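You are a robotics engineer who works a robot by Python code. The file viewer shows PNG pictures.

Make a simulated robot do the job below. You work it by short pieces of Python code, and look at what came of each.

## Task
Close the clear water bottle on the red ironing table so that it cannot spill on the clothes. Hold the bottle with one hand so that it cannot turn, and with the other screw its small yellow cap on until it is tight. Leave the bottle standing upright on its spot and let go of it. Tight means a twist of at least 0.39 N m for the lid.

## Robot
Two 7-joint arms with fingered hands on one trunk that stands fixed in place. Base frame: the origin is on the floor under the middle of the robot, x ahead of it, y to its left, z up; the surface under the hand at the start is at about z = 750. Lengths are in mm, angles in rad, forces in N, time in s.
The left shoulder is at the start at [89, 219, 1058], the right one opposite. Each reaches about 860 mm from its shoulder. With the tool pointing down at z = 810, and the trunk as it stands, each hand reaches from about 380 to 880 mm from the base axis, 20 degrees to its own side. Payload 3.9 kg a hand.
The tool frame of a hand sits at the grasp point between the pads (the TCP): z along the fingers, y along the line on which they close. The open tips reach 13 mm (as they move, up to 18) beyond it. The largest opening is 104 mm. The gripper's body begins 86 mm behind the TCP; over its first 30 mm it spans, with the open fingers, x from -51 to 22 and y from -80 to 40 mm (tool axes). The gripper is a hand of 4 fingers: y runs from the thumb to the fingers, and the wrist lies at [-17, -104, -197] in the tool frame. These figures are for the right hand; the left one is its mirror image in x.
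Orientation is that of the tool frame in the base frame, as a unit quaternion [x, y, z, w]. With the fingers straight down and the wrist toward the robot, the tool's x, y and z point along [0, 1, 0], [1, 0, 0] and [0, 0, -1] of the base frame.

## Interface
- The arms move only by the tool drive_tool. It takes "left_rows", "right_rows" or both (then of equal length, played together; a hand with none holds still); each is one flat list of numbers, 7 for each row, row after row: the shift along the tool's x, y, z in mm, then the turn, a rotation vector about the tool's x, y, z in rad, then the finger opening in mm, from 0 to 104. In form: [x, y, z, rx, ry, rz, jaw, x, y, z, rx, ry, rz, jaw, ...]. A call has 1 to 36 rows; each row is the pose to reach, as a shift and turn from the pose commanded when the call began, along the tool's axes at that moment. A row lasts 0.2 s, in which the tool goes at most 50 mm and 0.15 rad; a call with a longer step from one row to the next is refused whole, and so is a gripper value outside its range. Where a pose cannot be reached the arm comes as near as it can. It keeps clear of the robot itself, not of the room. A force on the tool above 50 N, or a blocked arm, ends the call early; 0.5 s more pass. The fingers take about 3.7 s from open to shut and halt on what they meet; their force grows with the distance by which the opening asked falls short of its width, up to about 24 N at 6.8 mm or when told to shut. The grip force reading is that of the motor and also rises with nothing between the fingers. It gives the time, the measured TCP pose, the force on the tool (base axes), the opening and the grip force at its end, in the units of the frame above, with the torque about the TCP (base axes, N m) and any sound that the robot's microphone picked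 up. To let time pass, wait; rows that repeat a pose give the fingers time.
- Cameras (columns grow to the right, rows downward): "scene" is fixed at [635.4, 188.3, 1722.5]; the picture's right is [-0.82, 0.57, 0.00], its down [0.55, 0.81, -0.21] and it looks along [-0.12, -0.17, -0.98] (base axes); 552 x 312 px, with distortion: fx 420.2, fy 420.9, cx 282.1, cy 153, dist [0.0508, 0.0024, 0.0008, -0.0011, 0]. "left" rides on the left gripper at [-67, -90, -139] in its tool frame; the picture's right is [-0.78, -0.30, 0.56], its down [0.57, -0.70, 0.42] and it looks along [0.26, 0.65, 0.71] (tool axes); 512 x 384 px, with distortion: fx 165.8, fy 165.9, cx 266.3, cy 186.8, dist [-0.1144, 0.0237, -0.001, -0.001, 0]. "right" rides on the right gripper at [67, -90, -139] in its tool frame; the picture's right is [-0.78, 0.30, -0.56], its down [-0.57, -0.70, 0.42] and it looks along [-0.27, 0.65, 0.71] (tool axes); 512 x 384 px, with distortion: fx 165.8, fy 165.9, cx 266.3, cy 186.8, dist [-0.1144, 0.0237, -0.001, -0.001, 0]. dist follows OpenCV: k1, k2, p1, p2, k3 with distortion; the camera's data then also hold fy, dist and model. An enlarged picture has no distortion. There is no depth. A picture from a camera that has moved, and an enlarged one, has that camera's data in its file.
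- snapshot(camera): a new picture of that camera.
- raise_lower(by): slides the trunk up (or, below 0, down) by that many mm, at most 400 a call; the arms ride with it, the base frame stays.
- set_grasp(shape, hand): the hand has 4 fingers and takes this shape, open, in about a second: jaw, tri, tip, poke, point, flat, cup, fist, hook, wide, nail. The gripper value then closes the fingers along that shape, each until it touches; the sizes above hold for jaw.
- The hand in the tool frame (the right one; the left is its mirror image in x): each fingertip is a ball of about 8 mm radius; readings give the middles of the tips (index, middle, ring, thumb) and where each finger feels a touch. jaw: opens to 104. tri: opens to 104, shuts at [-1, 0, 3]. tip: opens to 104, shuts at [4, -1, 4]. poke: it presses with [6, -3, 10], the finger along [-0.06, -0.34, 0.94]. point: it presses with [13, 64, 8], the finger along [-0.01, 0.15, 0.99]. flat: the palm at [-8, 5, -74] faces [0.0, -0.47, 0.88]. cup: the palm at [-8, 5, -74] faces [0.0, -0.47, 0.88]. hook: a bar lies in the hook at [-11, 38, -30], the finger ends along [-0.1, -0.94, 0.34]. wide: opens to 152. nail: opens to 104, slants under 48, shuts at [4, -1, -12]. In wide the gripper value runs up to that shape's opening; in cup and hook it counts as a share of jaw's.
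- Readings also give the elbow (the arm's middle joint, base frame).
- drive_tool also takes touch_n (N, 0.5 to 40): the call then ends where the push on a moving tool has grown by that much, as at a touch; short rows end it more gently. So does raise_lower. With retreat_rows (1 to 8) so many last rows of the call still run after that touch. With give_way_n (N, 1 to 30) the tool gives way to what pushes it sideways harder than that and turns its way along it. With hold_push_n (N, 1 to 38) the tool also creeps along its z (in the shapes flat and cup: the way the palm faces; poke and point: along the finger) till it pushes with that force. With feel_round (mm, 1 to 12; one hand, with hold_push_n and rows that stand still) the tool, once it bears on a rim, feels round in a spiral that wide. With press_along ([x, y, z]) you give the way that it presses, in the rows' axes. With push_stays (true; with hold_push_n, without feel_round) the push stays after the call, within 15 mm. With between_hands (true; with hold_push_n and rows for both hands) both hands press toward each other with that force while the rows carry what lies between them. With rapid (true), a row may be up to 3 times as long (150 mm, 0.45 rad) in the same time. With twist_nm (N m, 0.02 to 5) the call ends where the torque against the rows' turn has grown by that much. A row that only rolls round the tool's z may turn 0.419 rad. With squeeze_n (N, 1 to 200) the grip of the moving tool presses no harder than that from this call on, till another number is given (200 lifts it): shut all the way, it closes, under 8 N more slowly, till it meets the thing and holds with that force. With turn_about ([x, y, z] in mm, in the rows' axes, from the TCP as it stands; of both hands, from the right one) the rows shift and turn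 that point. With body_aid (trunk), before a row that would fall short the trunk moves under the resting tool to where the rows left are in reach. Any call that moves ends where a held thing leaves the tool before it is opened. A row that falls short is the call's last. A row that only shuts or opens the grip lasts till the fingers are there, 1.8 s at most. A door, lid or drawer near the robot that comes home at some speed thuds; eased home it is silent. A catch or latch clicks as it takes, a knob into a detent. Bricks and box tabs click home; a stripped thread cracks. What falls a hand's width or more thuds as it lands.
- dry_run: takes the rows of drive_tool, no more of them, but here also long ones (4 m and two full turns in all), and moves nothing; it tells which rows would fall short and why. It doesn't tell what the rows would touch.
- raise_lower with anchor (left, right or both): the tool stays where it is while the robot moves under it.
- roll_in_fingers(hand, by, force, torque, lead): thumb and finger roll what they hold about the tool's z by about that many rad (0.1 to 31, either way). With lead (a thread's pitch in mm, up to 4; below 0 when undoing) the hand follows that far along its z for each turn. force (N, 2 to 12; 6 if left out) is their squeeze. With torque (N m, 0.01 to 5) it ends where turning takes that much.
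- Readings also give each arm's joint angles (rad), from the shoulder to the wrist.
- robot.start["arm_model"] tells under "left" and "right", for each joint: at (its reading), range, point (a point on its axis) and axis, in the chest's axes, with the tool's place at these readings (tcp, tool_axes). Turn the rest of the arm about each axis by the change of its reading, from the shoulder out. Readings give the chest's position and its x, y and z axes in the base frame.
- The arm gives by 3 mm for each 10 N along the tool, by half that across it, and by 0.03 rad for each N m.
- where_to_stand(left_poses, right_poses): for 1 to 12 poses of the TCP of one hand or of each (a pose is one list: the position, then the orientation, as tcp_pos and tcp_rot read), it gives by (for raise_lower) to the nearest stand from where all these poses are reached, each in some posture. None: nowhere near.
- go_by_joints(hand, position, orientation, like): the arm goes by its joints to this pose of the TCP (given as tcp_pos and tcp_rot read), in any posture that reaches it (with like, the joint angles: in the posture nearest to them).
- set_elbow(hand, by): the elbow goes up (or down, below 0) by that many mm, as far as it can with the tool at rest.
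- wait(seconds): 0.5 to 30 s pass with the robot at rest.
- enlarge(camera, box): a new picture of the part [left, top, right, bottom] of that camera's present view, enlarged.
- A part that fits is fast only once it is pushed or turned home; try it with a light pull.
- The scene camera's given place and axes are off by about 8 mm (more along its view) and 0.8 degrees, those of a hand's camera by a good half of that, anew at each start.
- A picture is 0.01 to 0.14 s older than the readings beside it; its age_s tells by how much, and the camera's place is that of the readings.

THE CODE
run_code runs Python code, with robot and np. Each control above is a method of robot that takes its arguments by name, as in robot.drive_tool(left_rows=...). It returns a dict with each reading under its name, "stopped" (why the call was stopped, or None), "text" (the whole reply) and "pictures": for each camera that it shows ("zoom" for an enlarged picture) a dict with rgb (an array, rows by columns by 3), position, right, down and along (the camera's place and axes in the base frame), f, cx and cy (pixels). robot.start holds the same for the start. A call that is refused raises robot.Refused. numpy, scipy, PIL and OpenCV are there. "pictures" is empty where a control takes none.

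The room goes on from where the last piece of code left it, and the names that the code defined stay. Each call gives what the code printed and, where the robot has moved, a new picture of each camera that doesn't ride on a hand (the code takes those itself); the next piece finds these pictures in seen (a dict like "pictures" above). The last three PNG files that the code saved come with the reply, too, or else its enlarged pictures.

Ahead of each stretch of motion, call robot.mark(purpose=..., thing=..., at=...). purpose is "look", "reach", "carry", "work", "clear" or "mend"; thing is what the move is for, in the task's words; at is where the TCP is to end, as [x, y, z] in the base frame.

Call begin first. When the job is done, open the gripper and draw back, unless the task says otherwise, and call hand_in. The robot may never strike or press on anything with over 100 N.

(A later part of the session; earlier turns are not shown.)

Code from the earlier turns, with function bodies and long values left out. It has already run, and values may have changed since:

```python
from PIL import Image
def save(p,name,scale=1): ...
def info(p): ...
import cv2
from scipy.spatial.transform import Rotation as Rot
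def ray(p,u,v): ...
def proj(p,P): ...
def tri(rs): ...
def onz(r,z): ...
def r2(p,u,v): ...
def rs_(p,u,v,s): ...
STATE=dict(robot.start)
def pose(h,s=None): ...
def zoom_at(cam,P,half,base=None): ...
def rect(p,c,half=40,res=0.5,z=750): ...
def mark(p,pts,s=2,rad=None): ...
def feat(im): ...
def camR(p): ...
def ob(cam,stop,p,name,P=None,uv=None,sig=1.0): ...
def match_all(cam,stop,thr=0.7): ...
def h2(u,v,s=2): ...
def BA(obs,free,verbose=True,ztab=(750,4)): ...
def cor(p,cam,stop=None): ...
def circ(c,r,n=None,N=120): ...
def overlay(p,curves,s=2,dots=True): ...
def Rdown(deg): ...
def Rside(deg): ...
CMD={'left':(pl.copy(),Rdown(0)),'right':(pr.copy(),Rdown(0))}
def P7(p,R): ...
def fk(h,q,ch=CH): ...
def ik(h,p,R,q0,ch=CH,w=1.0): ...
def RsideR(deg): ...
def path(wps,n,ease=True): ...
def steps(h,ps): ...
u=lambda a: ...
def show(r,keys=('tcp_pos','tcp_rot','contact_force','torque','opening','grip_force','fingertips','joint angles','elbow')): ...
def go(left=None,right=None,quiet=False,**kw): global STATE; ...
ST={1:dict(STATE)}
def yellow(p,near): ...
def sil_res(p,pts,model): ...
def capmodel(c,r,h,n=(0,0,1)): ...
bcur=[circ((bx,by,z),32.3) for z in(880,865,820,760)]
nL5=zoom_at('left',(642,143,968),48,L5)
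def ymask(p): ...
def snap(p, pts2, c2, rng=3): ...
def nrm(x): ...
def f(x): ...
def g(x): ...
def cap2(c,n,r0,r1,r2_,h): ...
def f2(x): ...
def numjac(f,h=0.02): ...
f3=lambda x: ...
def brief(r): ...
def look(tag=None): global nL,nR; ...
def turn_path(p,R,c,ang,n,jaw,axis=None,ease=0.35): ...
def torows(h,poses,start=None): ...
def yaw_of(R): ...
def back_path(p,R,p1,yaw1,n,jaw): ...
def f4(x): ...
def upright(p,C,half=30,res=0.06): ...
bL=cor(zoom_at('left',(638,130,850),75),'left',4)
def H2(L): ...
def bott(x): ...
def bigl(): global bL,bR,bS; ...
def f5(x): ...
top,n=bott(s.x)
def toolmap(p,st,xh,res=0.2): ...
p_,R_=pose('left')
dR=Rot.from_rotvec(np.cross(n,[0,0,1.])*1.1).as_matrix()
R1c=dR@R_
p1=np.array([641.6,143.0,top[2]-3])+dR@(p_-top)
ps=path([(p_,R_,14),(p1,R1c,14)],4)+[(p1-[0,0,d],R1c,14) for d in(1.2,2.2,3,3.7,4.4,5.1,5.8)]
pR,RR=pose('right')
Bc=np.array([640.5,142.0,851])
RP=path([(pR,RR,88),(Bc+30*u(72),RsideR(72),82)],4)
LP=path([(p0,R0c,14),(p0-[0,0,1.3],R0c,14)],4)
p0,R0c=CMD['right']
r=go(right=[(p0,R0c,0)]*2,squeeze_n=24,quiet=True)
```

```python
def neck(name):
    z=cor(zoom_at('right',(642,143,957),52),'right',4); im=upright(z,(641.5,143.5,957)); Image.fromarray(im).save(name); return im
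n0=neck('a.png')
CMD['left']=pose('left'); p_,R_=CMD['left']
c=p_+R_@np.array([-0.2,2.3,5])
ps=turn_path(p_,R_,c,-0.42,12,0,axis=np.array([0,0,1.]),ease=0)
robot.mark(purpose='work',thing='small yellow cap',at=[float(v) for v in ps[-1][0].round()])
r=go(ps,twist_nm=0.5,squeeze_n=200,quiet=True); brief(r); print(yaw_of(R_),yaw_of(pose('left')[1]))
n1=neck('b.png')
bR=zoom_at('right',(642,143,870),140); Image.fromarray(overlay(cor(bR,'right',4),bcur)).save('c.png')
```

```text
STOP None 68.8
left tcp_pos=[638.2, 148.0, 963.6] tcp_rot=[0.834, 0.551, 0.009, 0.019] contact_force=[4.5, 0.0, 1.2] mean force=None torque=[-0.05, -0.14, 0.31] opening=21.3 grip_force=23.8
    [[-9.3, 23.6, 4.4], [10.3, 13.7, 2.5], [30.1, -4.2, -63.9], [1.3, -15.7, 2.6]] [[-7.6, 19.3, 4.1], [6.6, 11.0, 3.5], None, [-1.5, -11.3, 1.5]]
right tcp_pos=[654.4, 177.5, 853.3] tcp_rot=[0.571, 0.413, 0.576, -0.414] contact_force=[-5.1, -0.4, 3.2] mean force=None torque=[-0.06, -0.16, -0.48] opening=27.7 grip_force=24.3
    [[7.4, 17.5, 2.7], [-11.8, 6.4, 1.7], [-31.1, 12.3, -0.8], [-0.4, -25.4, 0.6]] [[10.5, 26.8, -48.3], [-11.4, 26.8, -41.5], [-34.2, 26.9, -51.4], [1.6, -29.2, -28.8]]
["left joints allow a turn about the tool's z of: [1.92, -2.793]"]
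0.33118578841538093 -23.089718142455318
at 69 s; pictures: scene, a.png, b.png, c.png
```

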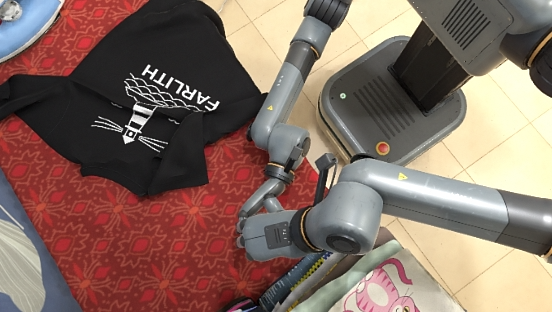

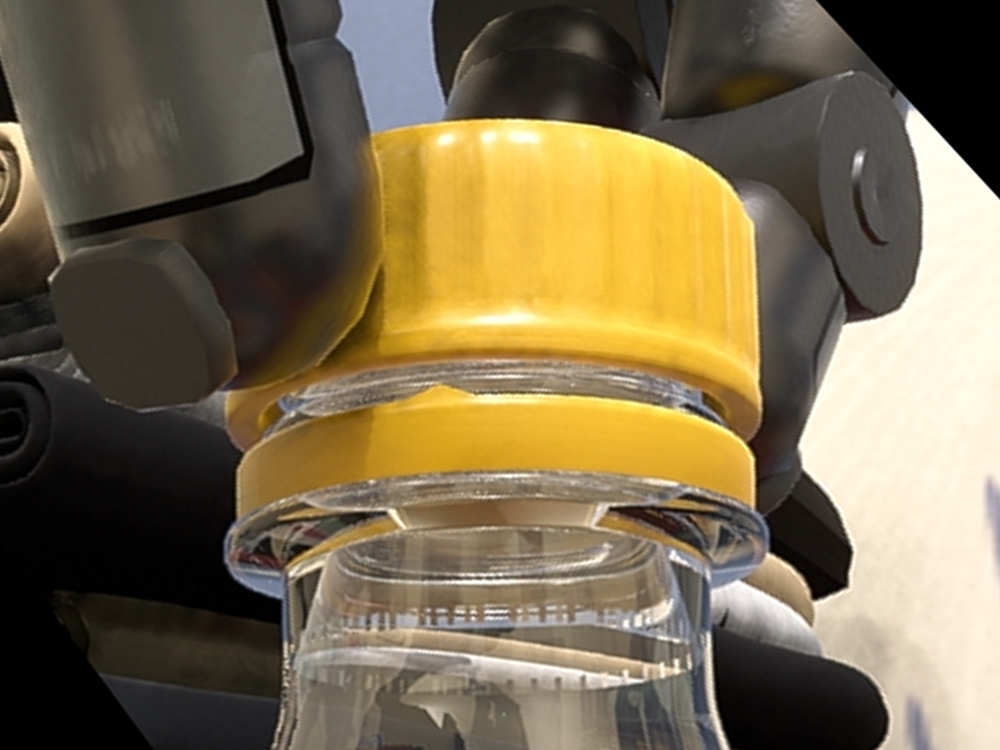

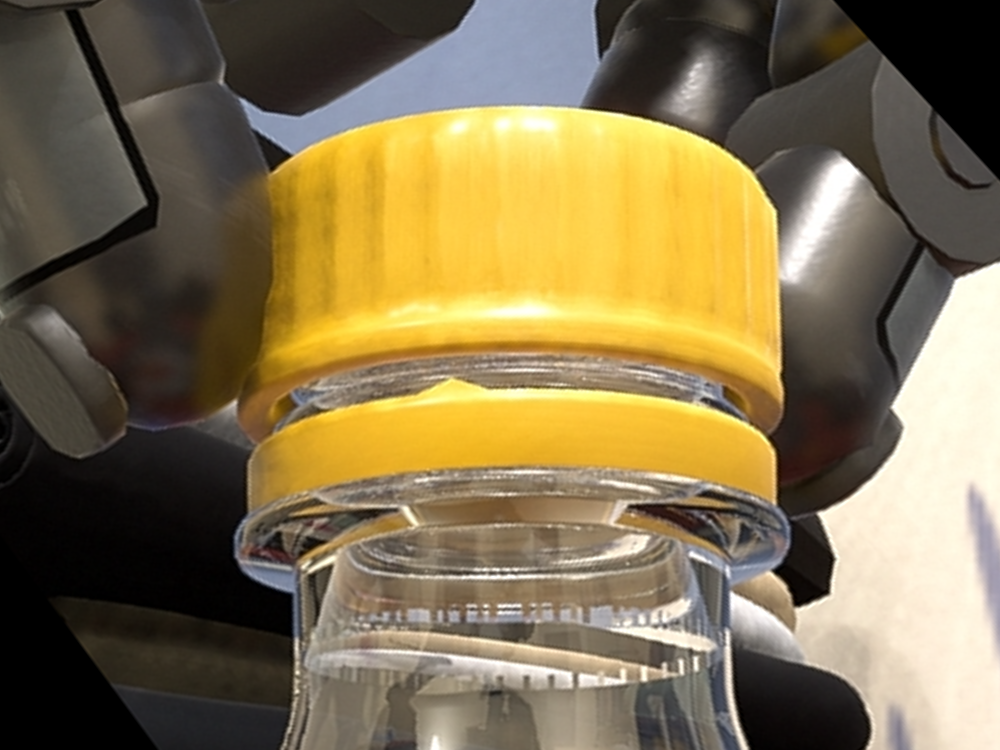

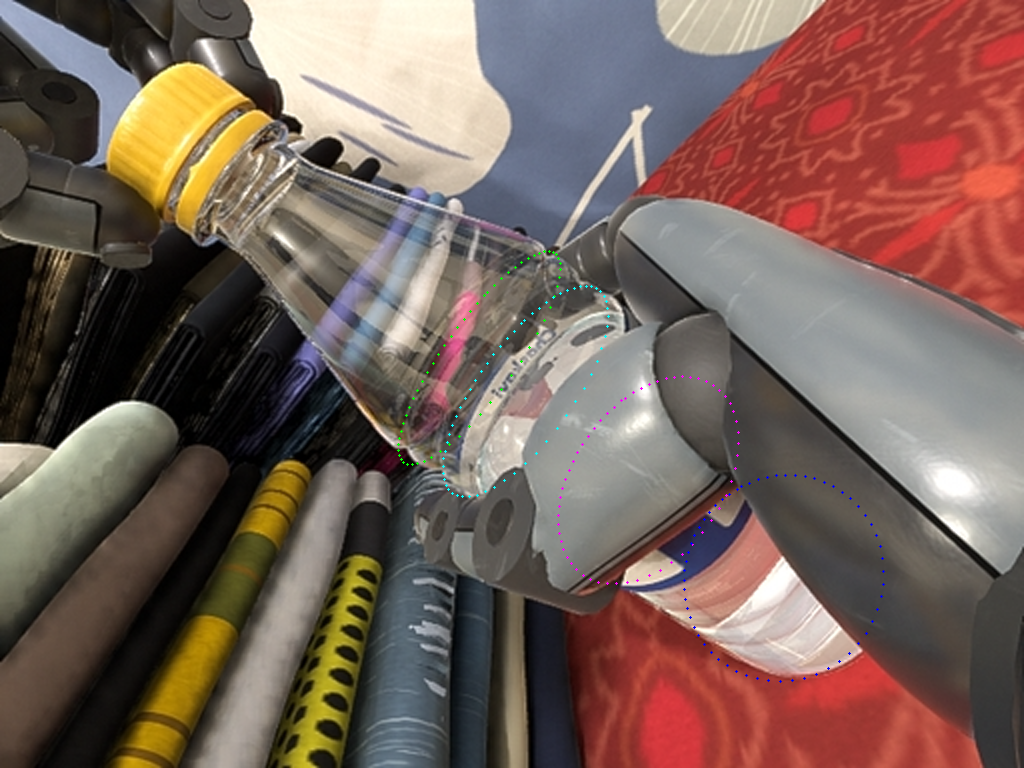

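```python
ST[9]=dict(STATE)
gL=cor(zoom_at('left',(641,143,960),48),'left',4)
def toolmapL(p,st,zh,res=0.08):
    pR,RR=pose('left',st); xs=np.arange(35,-35,-res); ys=np.arange(40,-35,-res); X,Y=np.meshgrid(xs,ys)
    uv=proj(p,pR+np.stack([X.ravel(),Y.ravel(),np.full(X.size,zh)],1)@RR.T).astype(np.float32)
    im=cv2.remap(p['rgb'],uv[:,0].reshape(X.shape),uv[:,1].reshape(X.shape),cv2.INTER_CUBIC)
    f=lambda x,y:(int((35-x)/res),int((40-y)/res))
    for x in range(-30,31,10):
        for y in range(-30,41,10): cv2.circle(im,f(x,y),2,(0,255,0),-1)
    for t in st['left_fingertips']:
        if t[2]>-20: cv2.circle(im,f(*t[:2]),int(7/res),(0,255,255),1)
    return im
Image.fromarray(np.hstack([toolmapL(cor(nL5,'left',4),ST[5],3,0.11),toolmapL(gL,STATE,3,0.11)])).save('a.png')
for i in range(4):
    q=robot.snapshot(camera='left'); print([ (k,q[k]) for k in q if 'torque' in k or k=='time'])
print(q['text'][:600])
```

```text
[]
[]
[]
[]
taken
at 69 s; pictures: a.png
```

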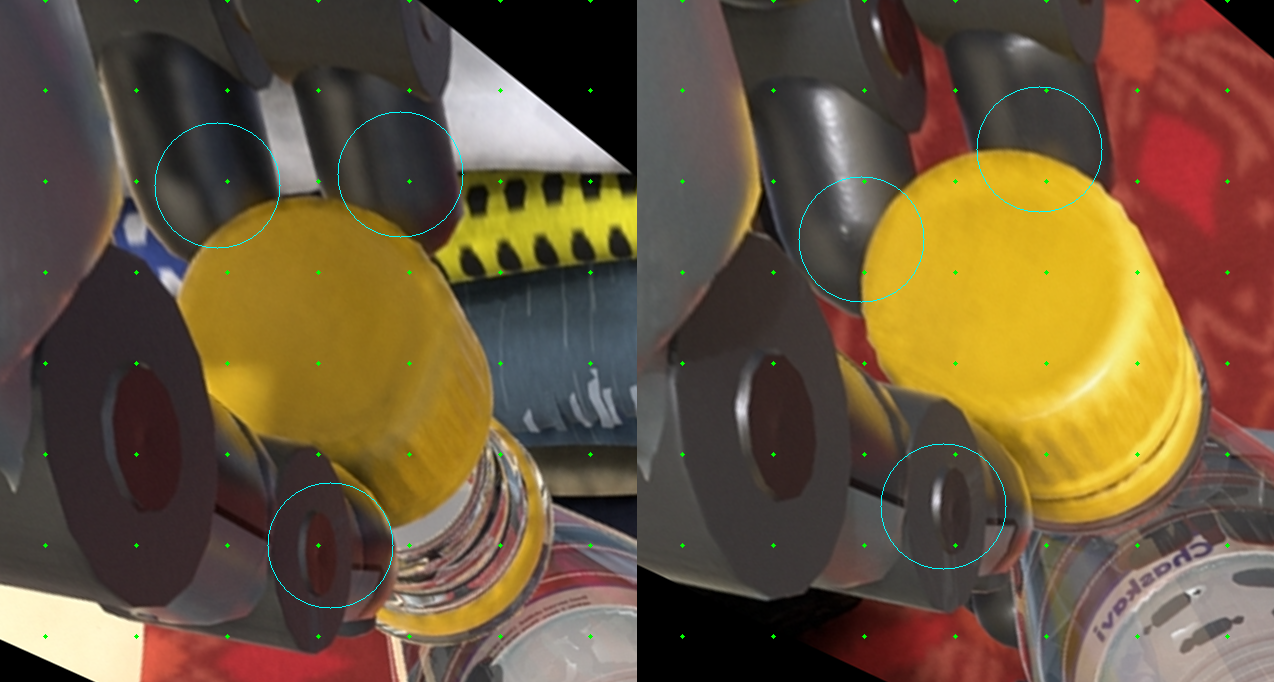

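```python
for i in range(3):
    q=robot.wait(seconds=0.5); print(q['time'],q['left_torque'],q['left_mean force'] if 'left_mean force' in q else q['left_contact_force'],q['right_torque'],q.get('right_mean force'),q['left_grip_force'],q['left_fingertips'],q['left_touch'])
STATE=q
```

```text
69.3 [-0.02, -0.09, 0.34] [3.62, 0.32, 0.91] [-0.03, -0.08, -0.41] [-4.44, -0.45, 2.25] 24.0 [[-9.3, 23.6, 4.4], [10.3, 13.7, 2.5], [30.1, -4.2, -63.9], [-0.1, -16.1, 1.9]] [[-7.3, 18.8, 4.1], [5.8, 10.8, 2.8], None, [-1.0, -11.3, 2.2]]
69.8 [-0.03, -0.05, 0.31] [3.52, 0.48, 1.41] [-0.03, -0.1, -0.41] [-4.13, -0.39, 1.69] 23.8 [[-9.3, 23.6, 4.4], [10.3, 13.7, 2.5], [30.1, -4.2, -63.9], [-0.1, -16.1, 1.9]] [[-7.8, 18.9, 4.1], [6.6, 11.0, 2.8], None, [-1.2, -10.9, 2.4]]
70.3 [-0.03, -0.06, 0.3] [3.45, 0.45, 1.19] [0.01, -0.08, -0.43] [-4.42, -0.15, 1.89] 23.8 [[-9.3, 23.6, 4.4], [10.3, 13.7, 2.5], [30.1, -4.2, -63.9], [-0.1, -16.1, 1.9]] [[-7.4, 18.8, 3.8], [6.1, 10.5, 3.4], None, [-0.9, -11.8, 2.0]]
at 70 s; pictures: scene
```

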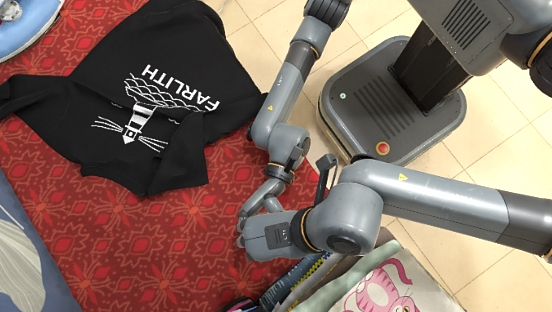

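```python
p_,R_=pose('left'); CMD['left']=(p_,R_)
capw=p_+R_@np.array([-6.5,5.0,3]); Rn=Rdown(-15)
pn=capw-Rn@np.array([1.0,1.5,3]); pn[2]=964.3; print(capw,pn)
robot.mark(purpose='mend',thing='small yellow cap',at=[float(v) for v in pn.round()])
r=go([(p_,R_,40)]+path([(p_,R_,40),(pn,Rn,40)],4),quiet=True); brief(r)
gL=cor(zoom_at('left',(641,143,960),48),'left',4)
Image.fromarray(np.hstack([toolmapL(cor(nL5,'left',4),ST[5],3,0.11),toolmapL(gL,STATE,3,0.11)])).save('a.png')
neck('b.png');
```

```text
[639.45171083 139.99315208 960.45946595] [637.74400305 139.41545482 964.3       ]
STOP None 73.4
left tcp_pos=[636.9, 139.5, 963.7] tcp_rot=[0.796, 0.605, 0.002, 0.0] contact_force=[0.2, 0.1, 0.2] mean force=None torque=[-0.02, 0.03, -0.02] opening=40.9 grip_force=0.1
    [[-9.0, 28.2, 4.5], [11.6, 27.6, 4.0], [29.9, -6.7, -53.7], [0.1, -28.8, 1.5]] None
right tcp_pos=[655.2, 179.3, 853.6] tcp_rot=[0.569, 0.416, 0.572, -0.419] contact_force=[0.7, 0.4, 1.9] mean force=None torque=[0.04, 0.02, 0.0] opening=27.1 grip_force=24.7
    [[8.7, 20.3, 2.4], [-10.3, 7.4, 2.4], [-30.7, 13.7, -1.8], [-0.4, -25.4, 0.6]] [[11.0, 25.9, -48.9], [-10.7, 28.0, -42.9], [-33.7, 26.2, -51.9], [0.9, -29.7, -28.0]]
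["left joints allow a turn about the tool's z of: [2.094, -2.443]"]
at 73 s; pictures: scene, a.png, b.png
```

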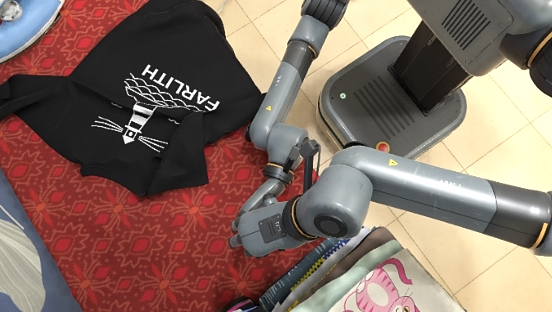

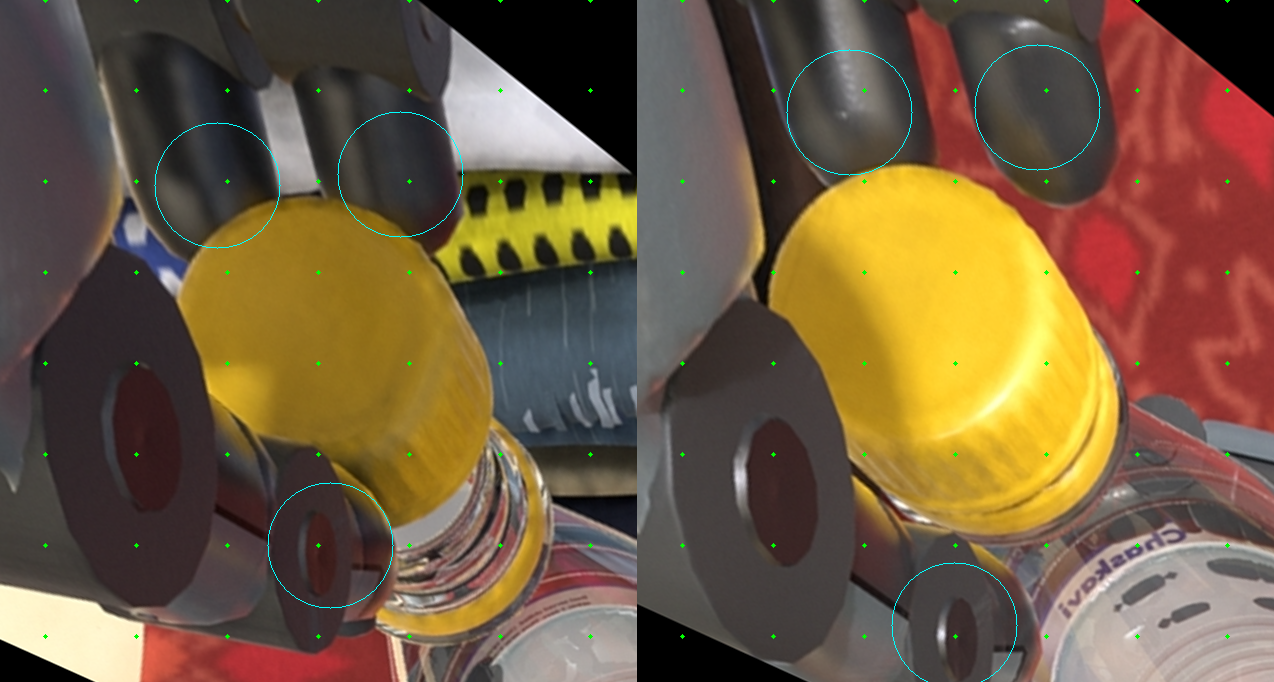

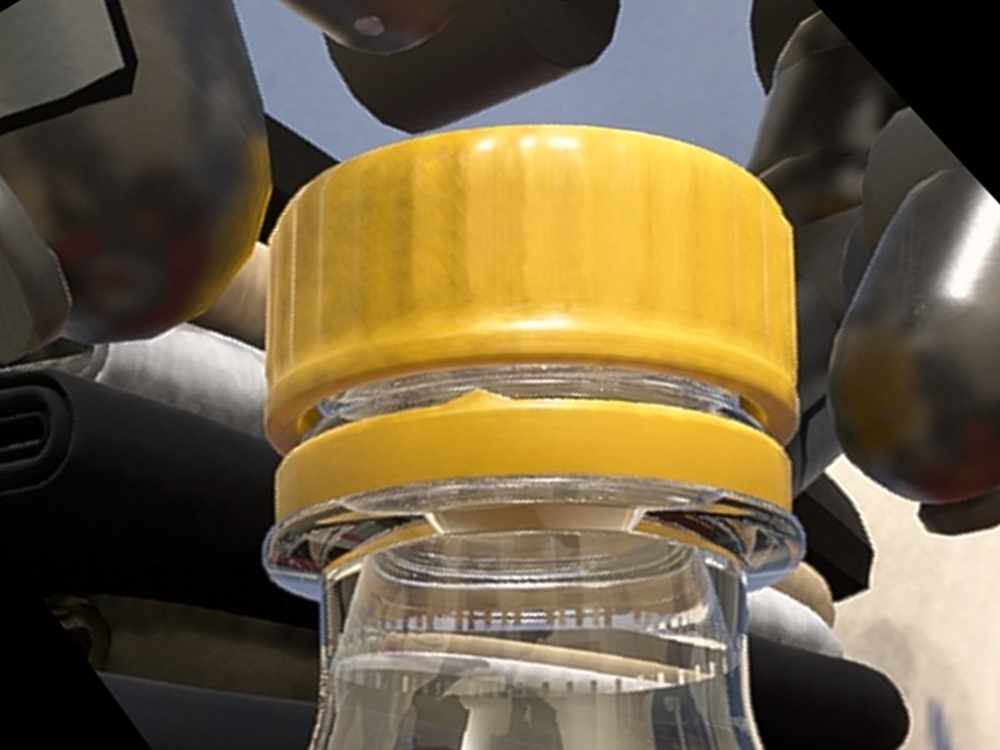

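```python
p0,R0c=CMD['left']; pn=p0+R0c@np.array([1.3,0,-0.5])
robot.mark(purpose='work',thing='small yellow cap',at=[float(v) for v in pn.round()])
r=go([(pn,R0c,34),(pn,R0c,0)],squeeze_n=200,quiet=True); brief(r)
def capc(r):
    T=np.array(r['left_fingertips'])[[0,1,3],:2]; A=2*(T[1:]-T[0]); b=(T[1:]**2).sum(1)-(T[0]**2).sum(); return np.linalg.solve(A,b)
cc=capc(r); print(cc)
if not r['stopped'] and -0.8<cc[0]<3:
    p_,R_=CMD['left']; c=p_+R_@np.array([cc[0],cc[1],3])
    ps=turn_path(p_,R_,c,-0.2,10,0,axis=np.array([0,0,1.]),ease=0)
    r=go(ps,twist_nm=0.5,quiet=True); brief(r); print(capc(r),yaw_of(pose('left')[1]))
neck('b.png');
```

```text
STOP None 75.2
left tcp_pos=[637.8, 140.6, 964.5] tcp_rot=[0.796, 0.605, 0.002, -0.002] contact_force=[2.3, -1.1, 0.0] mean force=None torque=[-0.04, -0.08, 0.01] opening=22.3 grip_force=19.7
    [[-7.9, 19.4, 3.8], [11.2, 19.4, 3.4], [29.8, -7.1, -60.7], [0.4, -20.0, 1.1]] [[-6.4, 15.0, 4.6], [9.3, 14.8, 4.1], None, [-0.2, -13.9, 1.7]]
right tcp_pos=[654.8, 179.5, 853.7] tcp_rot=[0.57, 0.417, 0.572, -0.417] contact_force=[-2.8, 2.1, 1.5] mean force=None torque=[-0.05, -0.02, -0.14] opening=27.4 grip_force=24.3
    [[8.7, 20.3, 2.4], [-10.3, 7.4, 2.4], [-31.1, 14.3, -0.9], [-0.4, -25.4, 0.6]] [[10.8, 27.4, -48.5], [-11.2, 29.2, -42.6], [-34.6, 27.1, -51.5], [0.5, -28.9, -28.0]]
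["left joints allow a turn about the tool's z of: [2.094, -2.443]"]
[1.65       0.83756345]
STOP None 77.7
left tcp_pos=[638.2, 140.8, 964.4] tcp_rot=[0.851, 0.524, -0.001, -0.001] contact_force=[2.0, 0.9, -0.3] mean force=None torque=[0.01, -0.12, 0.29] opening=22.0 grip_force=23.9
    [[-8.9, 19.5, 3.8], [11.5, 19.1, 2.5], [29.8, -5.0, -63.8], [-1.6, -19.4, 1.6]] [[-6.1, 16.1, 3.8], [7.4, 14.7, 3.1], None, [-0.8, -14.9, 1.6]]
right tcp_pos=[654.6, 177.7, 854.1] tcp_rot=[0.572, 0.415, 0.573, -0.415] contact_force=[-2.4, -0.2, 3.3] mean force=None torque=[-0.08, 0.01, -0.39] opening=27.5 grip_force=24.3
    [[8.9, 19.0, 2.0], [-11.0, 7.4, 2.8], [-31.1, 13.2, -2.1], [-0.4, -25.4, 0.6]] [[10.8, 27.2, -47.5], [-11.4, 29.1, -41.0], [-33.2, 27.9, -51.9], [1.2, -29.5, -27.9]]
["left joints allow a turn about the tool's z of: [1.745, -2.618]"]
[0.94534554 1.21262269] -26.755000206862075
at 78 s; pictures: scene, b.png
```

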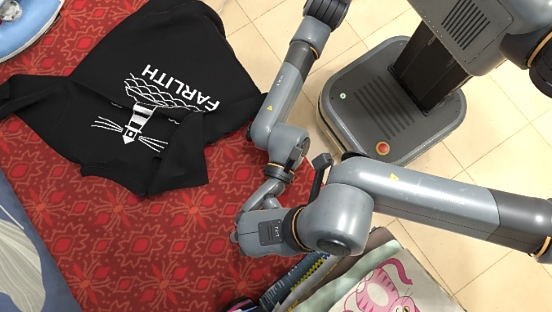

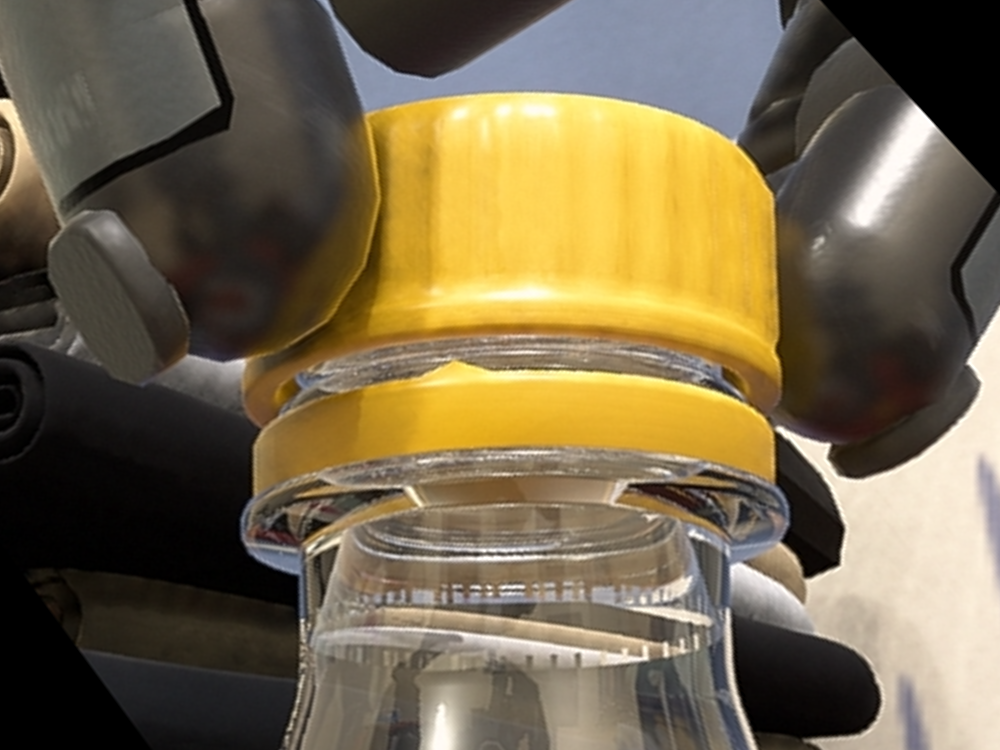

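```python
na=neck('a.png')
p_,R_=CMD['left']; cc=capc(STATE); c=p_+R_@np.array([cc[0],cc[1],3])
ps=turn_path(p_,R_,c,-0.27,12,0,axis=np.array([0,0,1.]),ease=0)
r=go(ps,twist_nm=0.22,quiet=True); brief(r); print(capc(r),yaw_of(pose('left')[1]))
nb=neck('b.png')
```

```text
STOP stopped in row 12 (left hand): the torque grew by the amount asked; the commanded pose is now the measured one 82.8
left tcp_pos=[638.4, 141.1, 963.9] tcp_rot=[0.908, 0.42, 0.001, 0.001] contact_force=[0.4, 0.7, 0.7] mean force=None torque=[-0.09, -0.09, 0.45] opening=21.9 grip_force=24.5
    [[-8.9, 19.5, 3.8], [11.5, 19.1, 2.5], [29.8, -5.0, -63.8], [-0.1, -19.1, 2.4]] [[-6.3, 16.6, 3.8], [8.9, 15.7, 2.5], None, [1.2, -14.4, 0.7]]
right tcp_pos=[655.4, 177.4, 853.5] tcp_rot=[0.577, 0.409, 0.577, -0.408] contact_force=[-2.2, 0.8, 2.3] mean force=None torque=[-0.12, 0.06, -0.46] opening=27.1 grip_force=23.8
    [[8.9, 19.0, 2.0], [-10.4, 7.2, 2.5], [-30.8, 14.8, -1.8], [-0.4, -25.4, 0.6]] [[11.6, 27.3, -47.1], [-10.6, 28.6, -40.9], [-34.2, 27.1, -52.0], [0.7, -29.6, -28.3]]
["left joints allow a turn about the tool's z of: [1.571, -2.967]", 'stopped in row 12 (left hand): the torque grew by the amount asked; the commanded pose is now the measured one']
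[0.94985203 1.44245331] -40.353793388839925
at 83 s; pictures: scene, a.png, b.png
```

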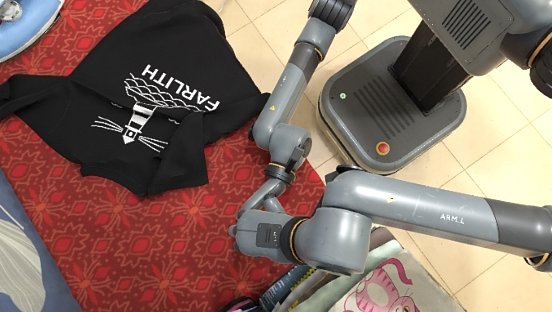

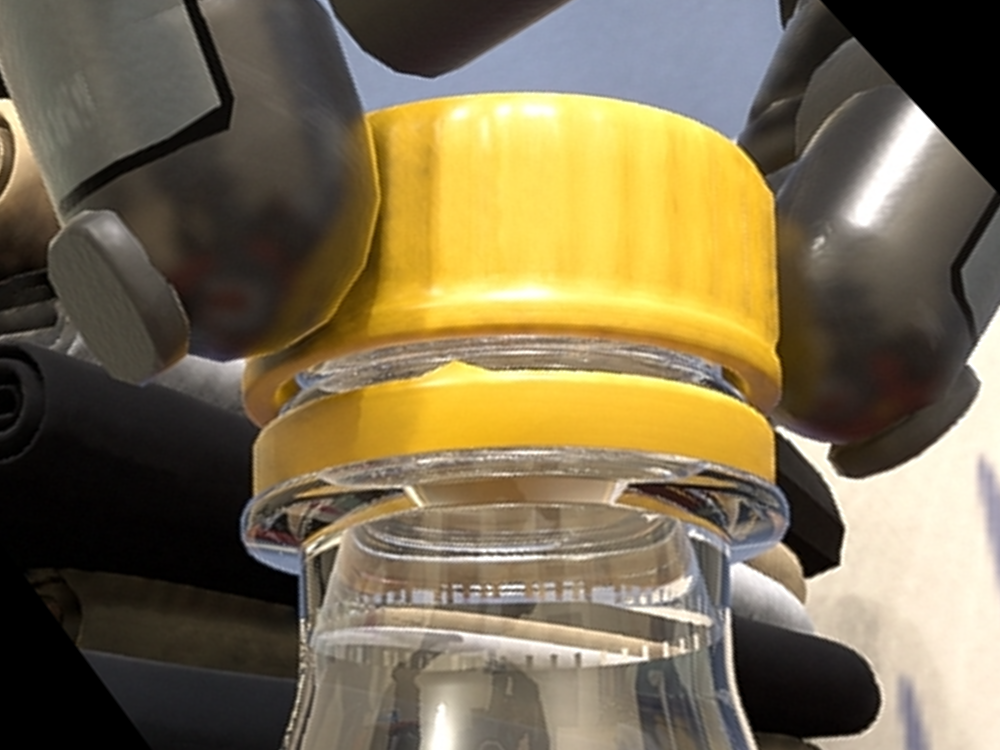

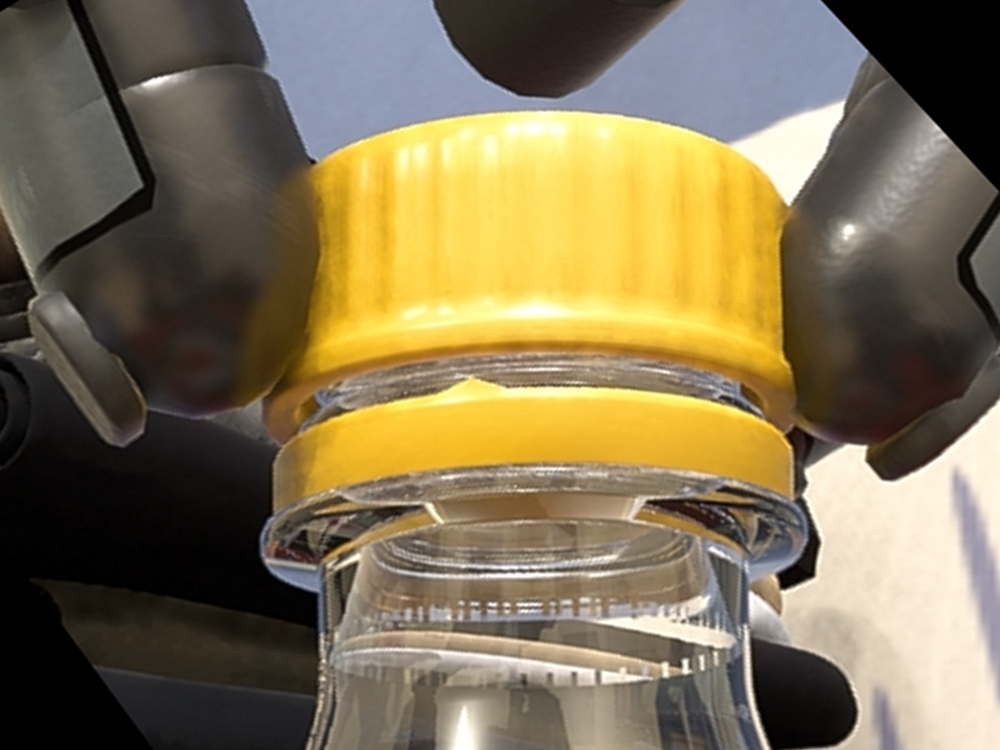

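```python
for i in range(3):
    q=robot.wait(seconds=0.5); Fr=np.array(q['right_mean force']); print(q['time'],q['left_torque'],q['left_mean force'],q['right_torque'],Fr,round(q['right_torque'][2]-(-0.012*Fr[1]+0.036*Fr[0]),3),q['left_touch'])
STATE=q
bigl()
```

```text
83.3 [-0.02, -0.09, 0.39] [1.11, -0.82, 0.11] [-0.02, 0.1, -0.42] [-0.86  0.94  2.6 ] -0.378 [[-6.2, 16.0, 3.5], [9.4, 14.7, 3.6], None, [1.2, -14.1, 0.4]]
83.8 [0.0, -0.1, 0.42] [0.99, -0.72, -0.05] [-0.04, 0.08, -0.43] [-0.76  0.51  2.38] -0.397 [[-6.2, 15.9, 3.5], [8.7, 15.8, 2.7], None, [0.6, -13.9, 1.6]]
84.4 [-0.01, -0.11, 0.4] [1.05, -0.9, -0.07] [-0.05, 0.04, -0.4] [-0.82  0.95  2.43] -0.359 [[-5.2, 15.8, 3.5], [8.6, 15.5, 3.1], None, [1.2, -13.6, 2.2]]
at 84 s; pictures: scene, a.png, b.png
```

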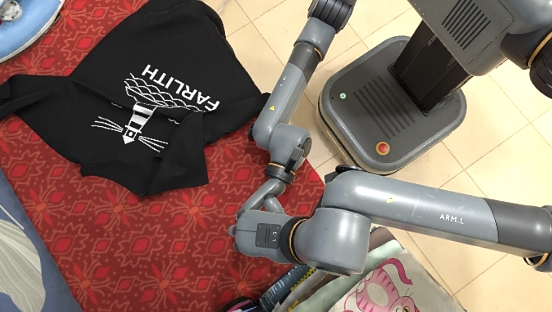

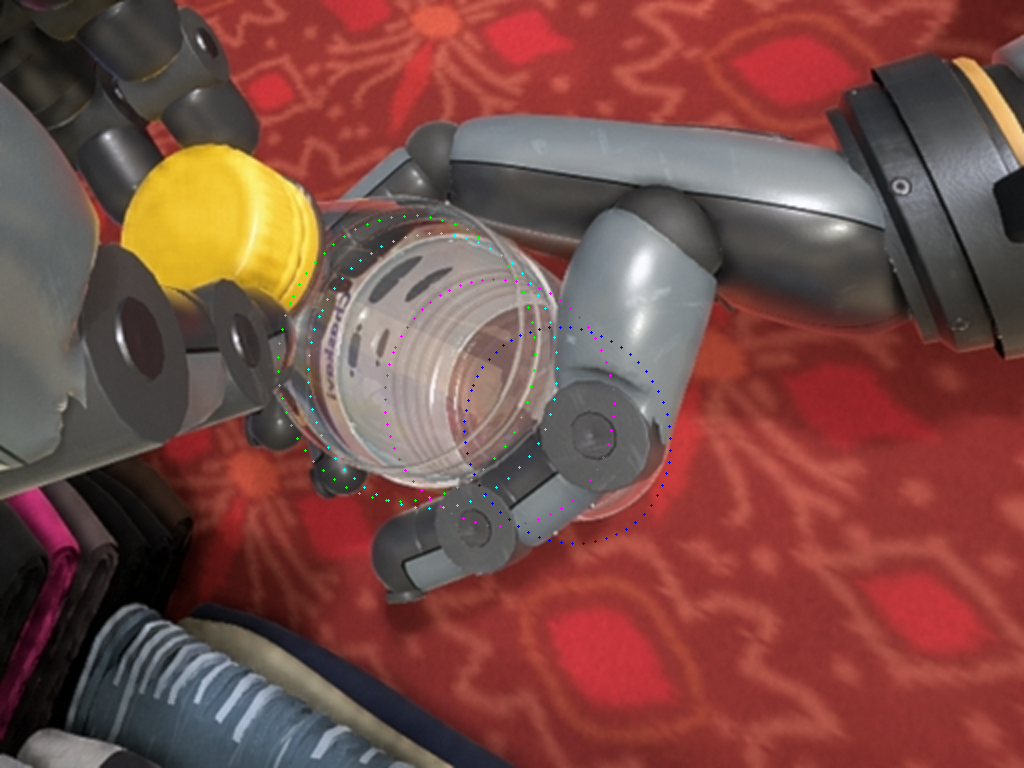

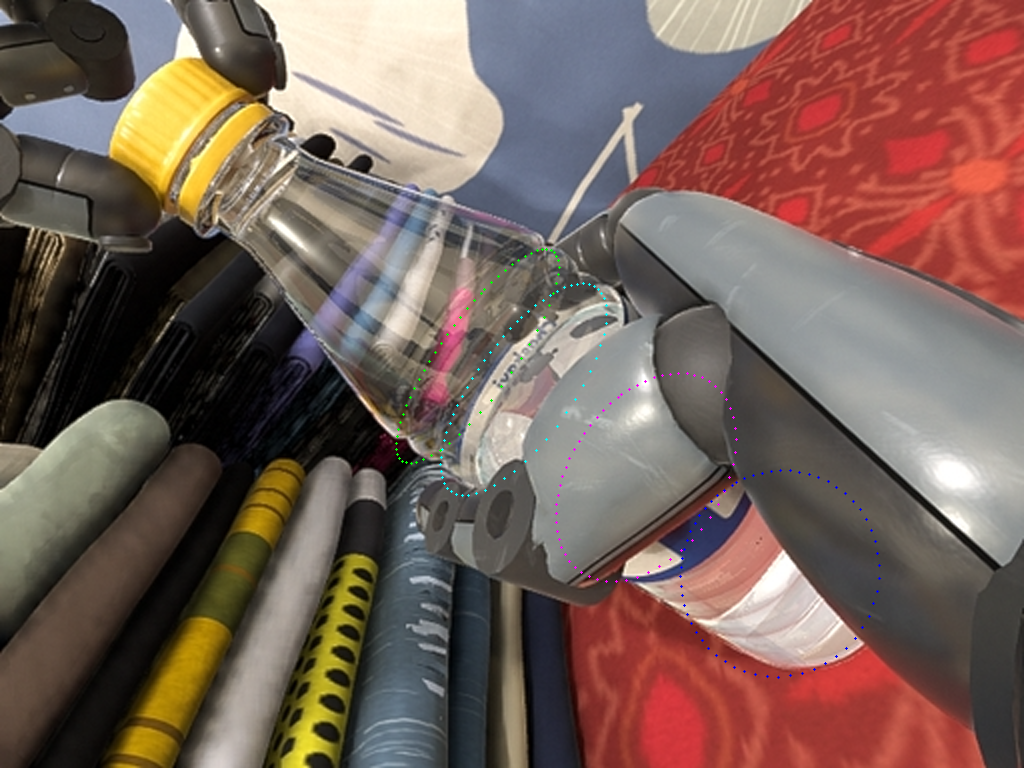

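```python
p_,R_=CMD['left']; cc=capc(STATE); c=p_+R_@np.array([cc[0],cc[1],3])
ps=turn_path(p_,R_,c,-0.14,7,0,axis=np.array([0,0,1.]),ease=0)
r=go(ps,twist_nm=0.19,quiet=True); brief(r); print(capc(r),yaw_of(pose('left')[1]))
q=robot.wait(seconds=0.5); Fr=np.array(q['right_mean force']); print(q['time'],q['left_torque'],q['left_mean force'],q['right_torque'],Fr,round(q['right_torque'][2]-(-0.012*Fr[1]+0.036*Fr[0]),3),q['left_touch']); STATE=q
nb=neck('b.png')
```

```text
STOP None 86.7
left tcp_pos=[639.2, 142.4, 964.5] tcp_rot=[0.935, 0.354, 0.0, -0.001] contact_force=[2.1, -0.6, 0.6] mean force=None torque=[-0.06, -0.12, 0.49] opening=21.7 grip_force=23.9
    [[-8.9, 19.5, 3.8], [11.7, 18.4, 2.7], [29.8, -5.0, -63.8], [-0.8, -18.7, 1.6]] [[-6.4, 16.7, 4.5], [9.0, 14.4, 3.5], None, [-1.0, -14.2, 2.0]]
right tcp_pos=[655.5, 177.3, 853.5] tcp_rot=[0.579, 0.407, 0.578, -0.407] contact_force=[-2.8, 0.5, 3.1] mean force=None torque=[-0.1, 0.05, -0.56] opening=27.0 grip_force=23.8
    [[8.6, 19.5, 3.0], [-10.4, 7.2, 2.5], [-31.0, 13.7, -2.3], [-0.4, -25.4, 0.6]] [[11.1, 27.4, -46.3], [-11.2, 29.3, -40.4], [-33.9, 26.8, -53.7], [1.5, -29.3, -28.5]]
["left joints allow a turn about the tool's z of: [1.396, -2.967]"]
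[0.46969898 1.527999  ] -48.525665815304436
87.2 [-0.07, -0.1, 0.5] [1.92, -1.28, -0.32] [-0.05, 0.02, -0.64] [-2.48  1.12  3.35] -0.537 [[-7.4, 16.0, 4.1], [9.3, 14.1, 2.8], None, [-0.8, -13.9, 1.7]]
at 87 s; pictures: scene, b.png
```

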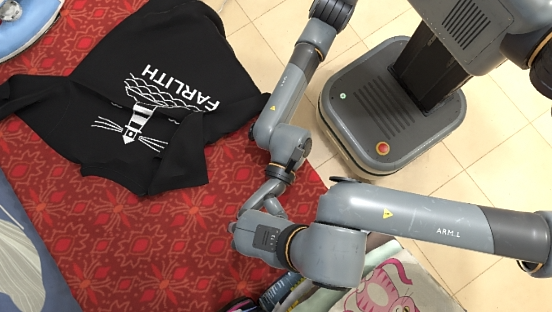

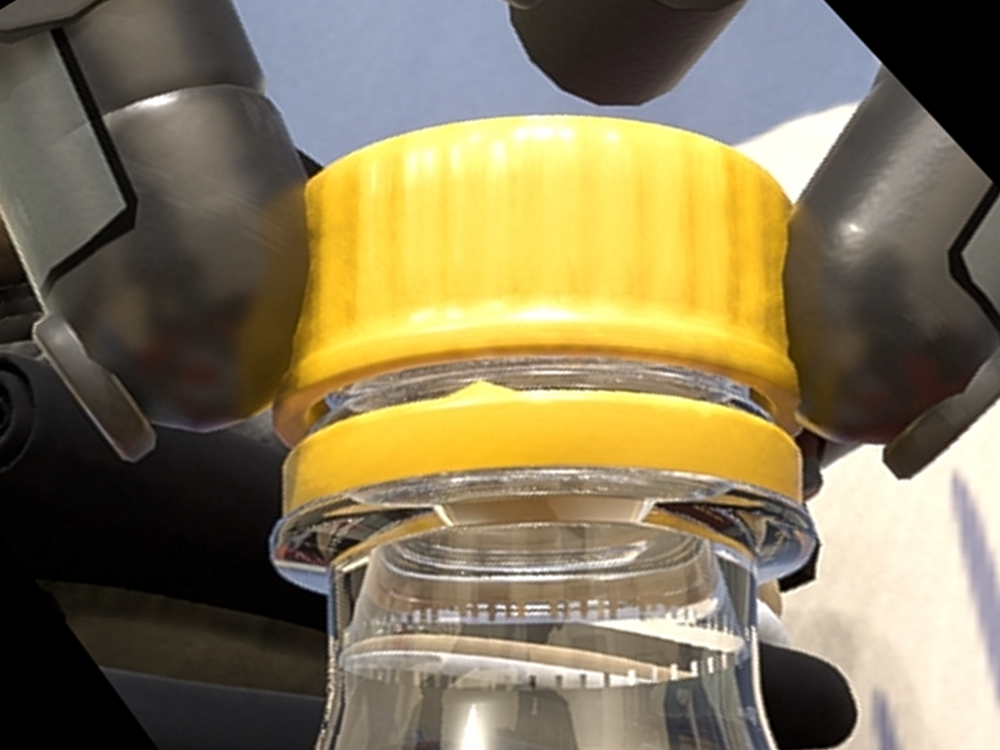

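```python
p_,R_=CMD['left']; pR,RR=CMD['right']
LP=path([(p_,R_,50),(p_+[0,0,45],R_,70),((590,190,1090),Rdown(-25),90)],13)
RP=[(pR,RR,98)]*13
RP2=path([(pR,RR,98),(pR-110*u(72)+[0,0,4],RR,98),(pR-215*u(72)+[0,0,45],RR,98)],12)
t=robot.dry_run(left_rows=torows('left',LP))['text']; t2=robot.dry_run(right_rows=torows('right',RP2))['text']; print(t,t2,steps('left',LP))
if t.startswith('every') and t2.startswith('every'):
    robot.mark(purpose='clear',thing='small yellow cap',at=[590,190,1090])
    r=go([(p_,R_,50)],quiet=True); print(r['stopped'],r['left_opening'])
    if r['left_opening']>42:
        r=go(LP,RP,quiet=True); brief(r)
        if r['right_opening']>85 and not r['stopped']:
            robot.mark(purpose='clear',thing='clear water bottle',at=[float(v) for v in RP2[-1][0].round()])
            r=go(right=RP2,quiet=True); brief(r)
fR=cor(zoom_at('right',(642,143,870),75),'right',4); Image.fromarray(overlay(fR,bcur)).save('a.png')
fL=cor(zoom_at('left',(642,143,870),60),'left'); Image.fromarray(overlay(fL,bcur)).save('b.png')
fN=cor(zoom_at('right',(642,143,957),43),'right',4); Image.fromarray(upright(fN,(641.5,143,957),40,0.08)).save('c.png')
```

```text
every row is in reach
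left fingertips at the last pose, as now bent (base frame): [[607.0, 173.0, 1086.0], [613.0, 193.0, 1087.0], [601.0, 220.0, 1154.0], [574.0, 198.0, 1088.0]] every row is in reach
right fingertips at the last pose, as now bent (base frame): [[605.0, -31.0, 908.0], [595.0, -27.0, 888.0], [599.0, -33.0, 868.0], [563.0, -18.0, 899.0]] (np.float64(15.4), np.float64(0.066))
None 50.1
STOP None 92.0
left tcp_pos=[591.2, 188.9, 1089.3] tcp_rot=[0.848, 0.53, -0.002, -0.003] contact_force=[0.3, -0.5, 0.4] mean force=None torque=[-0.02, 0.01, 0.03] opening=88.9 grip_force=0.1
    [[-11.7, 53.0, 4.0], [11.3, 52.6, 3.5], [30.1, -7.0, -53.7], [0.0, -54.1, 2.9]] None
right tcp_pos=[656.5, 176.4, 853.6] tcp_rot=[0.574, 0.412, 0.576, -0.412] contact_force=[-1.2, -0.6, -0.2] mean force=None torque=[0.01, -0.01, 0.02] opening=92.7 grip_force=0.6
    [[11.9, 52.5, 3.9], [-10.8, 51.0, 4.3], [-34.4, 45.3, 0.6], [-0.1, -54.8, 3.6]] [[12.3, 29.4, -52.2], None, None, [4.2, -29.2, -47.0]]
["left joints allow a turn about the tool's z of: [1.745, -2.618]", "right joints allow a turn about the tool's z of: [0.175, -1.396]"]
STOP None 94.8
left tcp_pos=[591.1, 189.0, 1089.2] tcp_rot=[0.848, 0.53, -0.003, -0.004] contact_force=[0.6, -0.1, 0.2] mean force=None torque=[-0.01, 0.04, 0.0] opening=88.9 grip_force=0.1
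    [[-11.7, 53.0, 4.0], [11.3, 52.6, 3.5], [30.1, -7.0, -53.7], [0.0, -54.1, 2.9]] None
right tcp_pos=[586.2, -24.9, 900.1] tcp_rot=[0.574, 0.412, 0.576, -0.412] contact_force=[0.4, -0.6, -0.7] mean force=None torque=[0.01, -0.01, 0.03] opening=92.0 grip_force=0.1
    [[11.1, 56.4, 4.1], [-11.1, 56.7, 3.9], [-34.8, 56.8, -0.5], [-1.2, -57.7, 2.4]] None
["right joints allow a turn about the tool's z of: [4.538, -2.618]"]
at 95 s; pictures: scene, a.png, b.png, c.png
```

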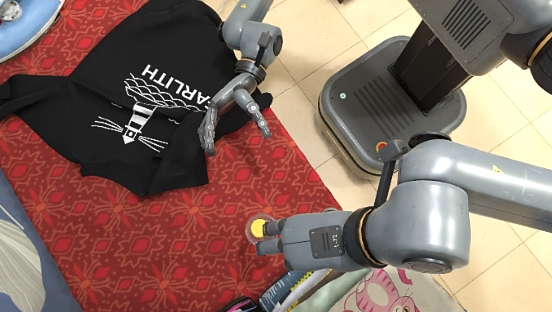

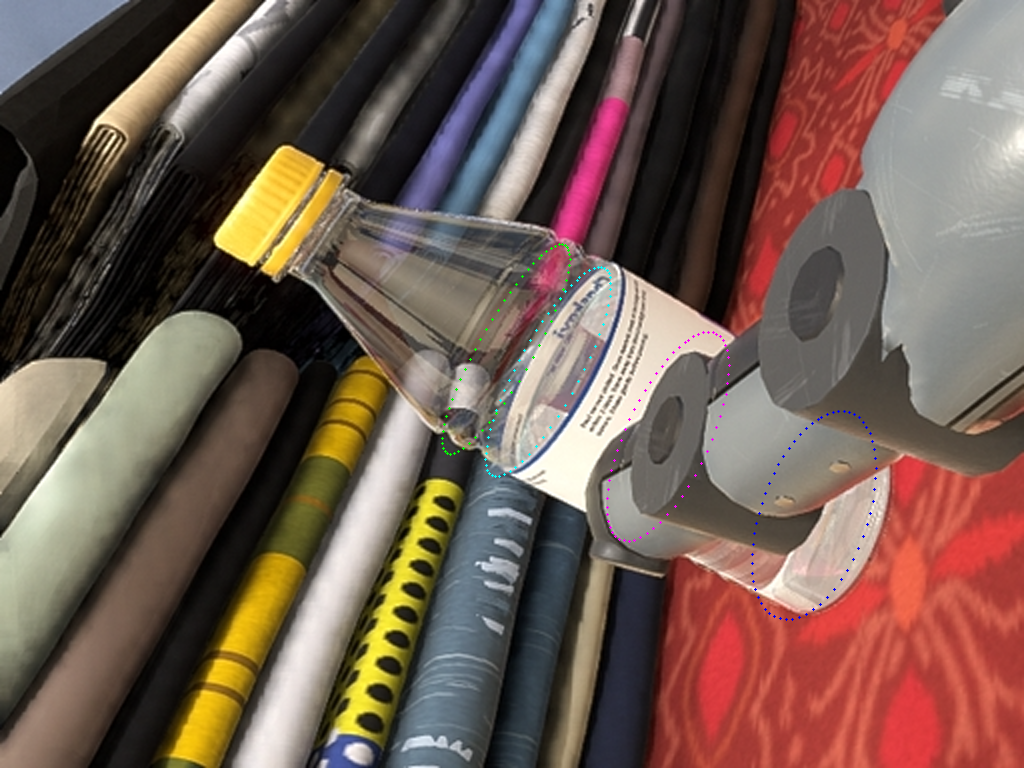

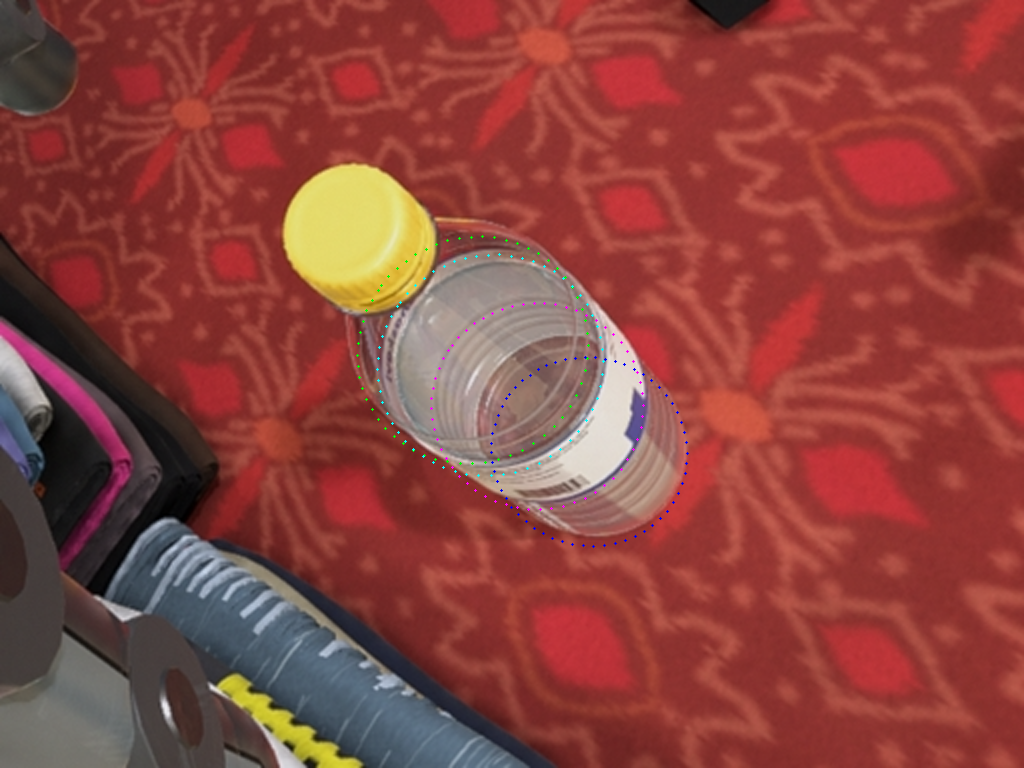

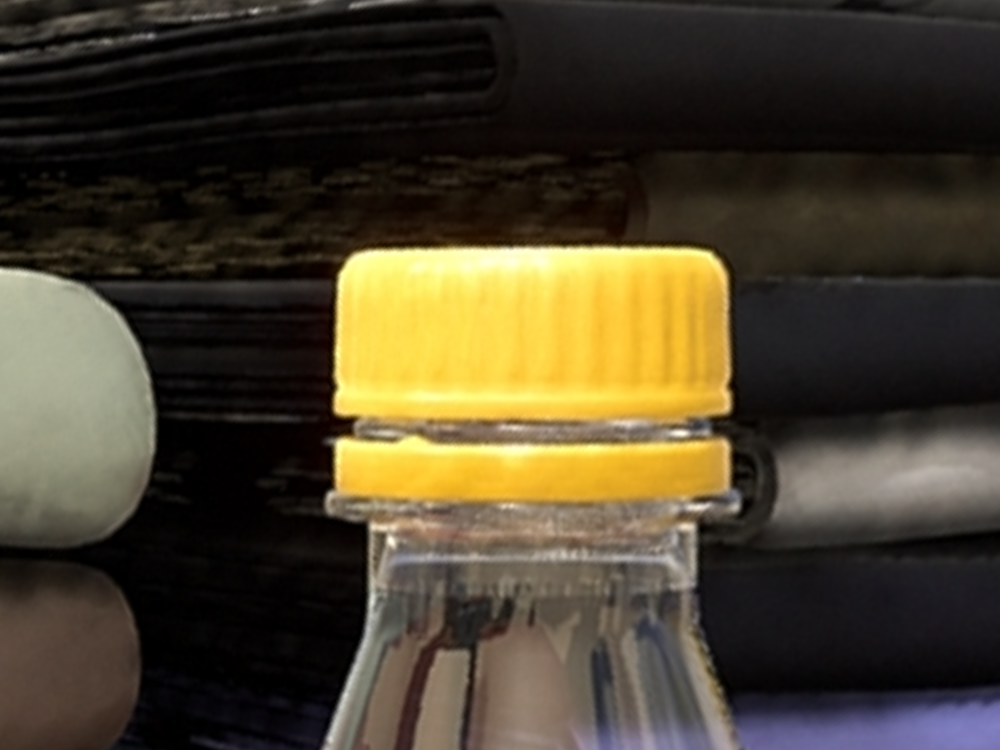

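Request:
hand_in()

```text
Handed in.
```

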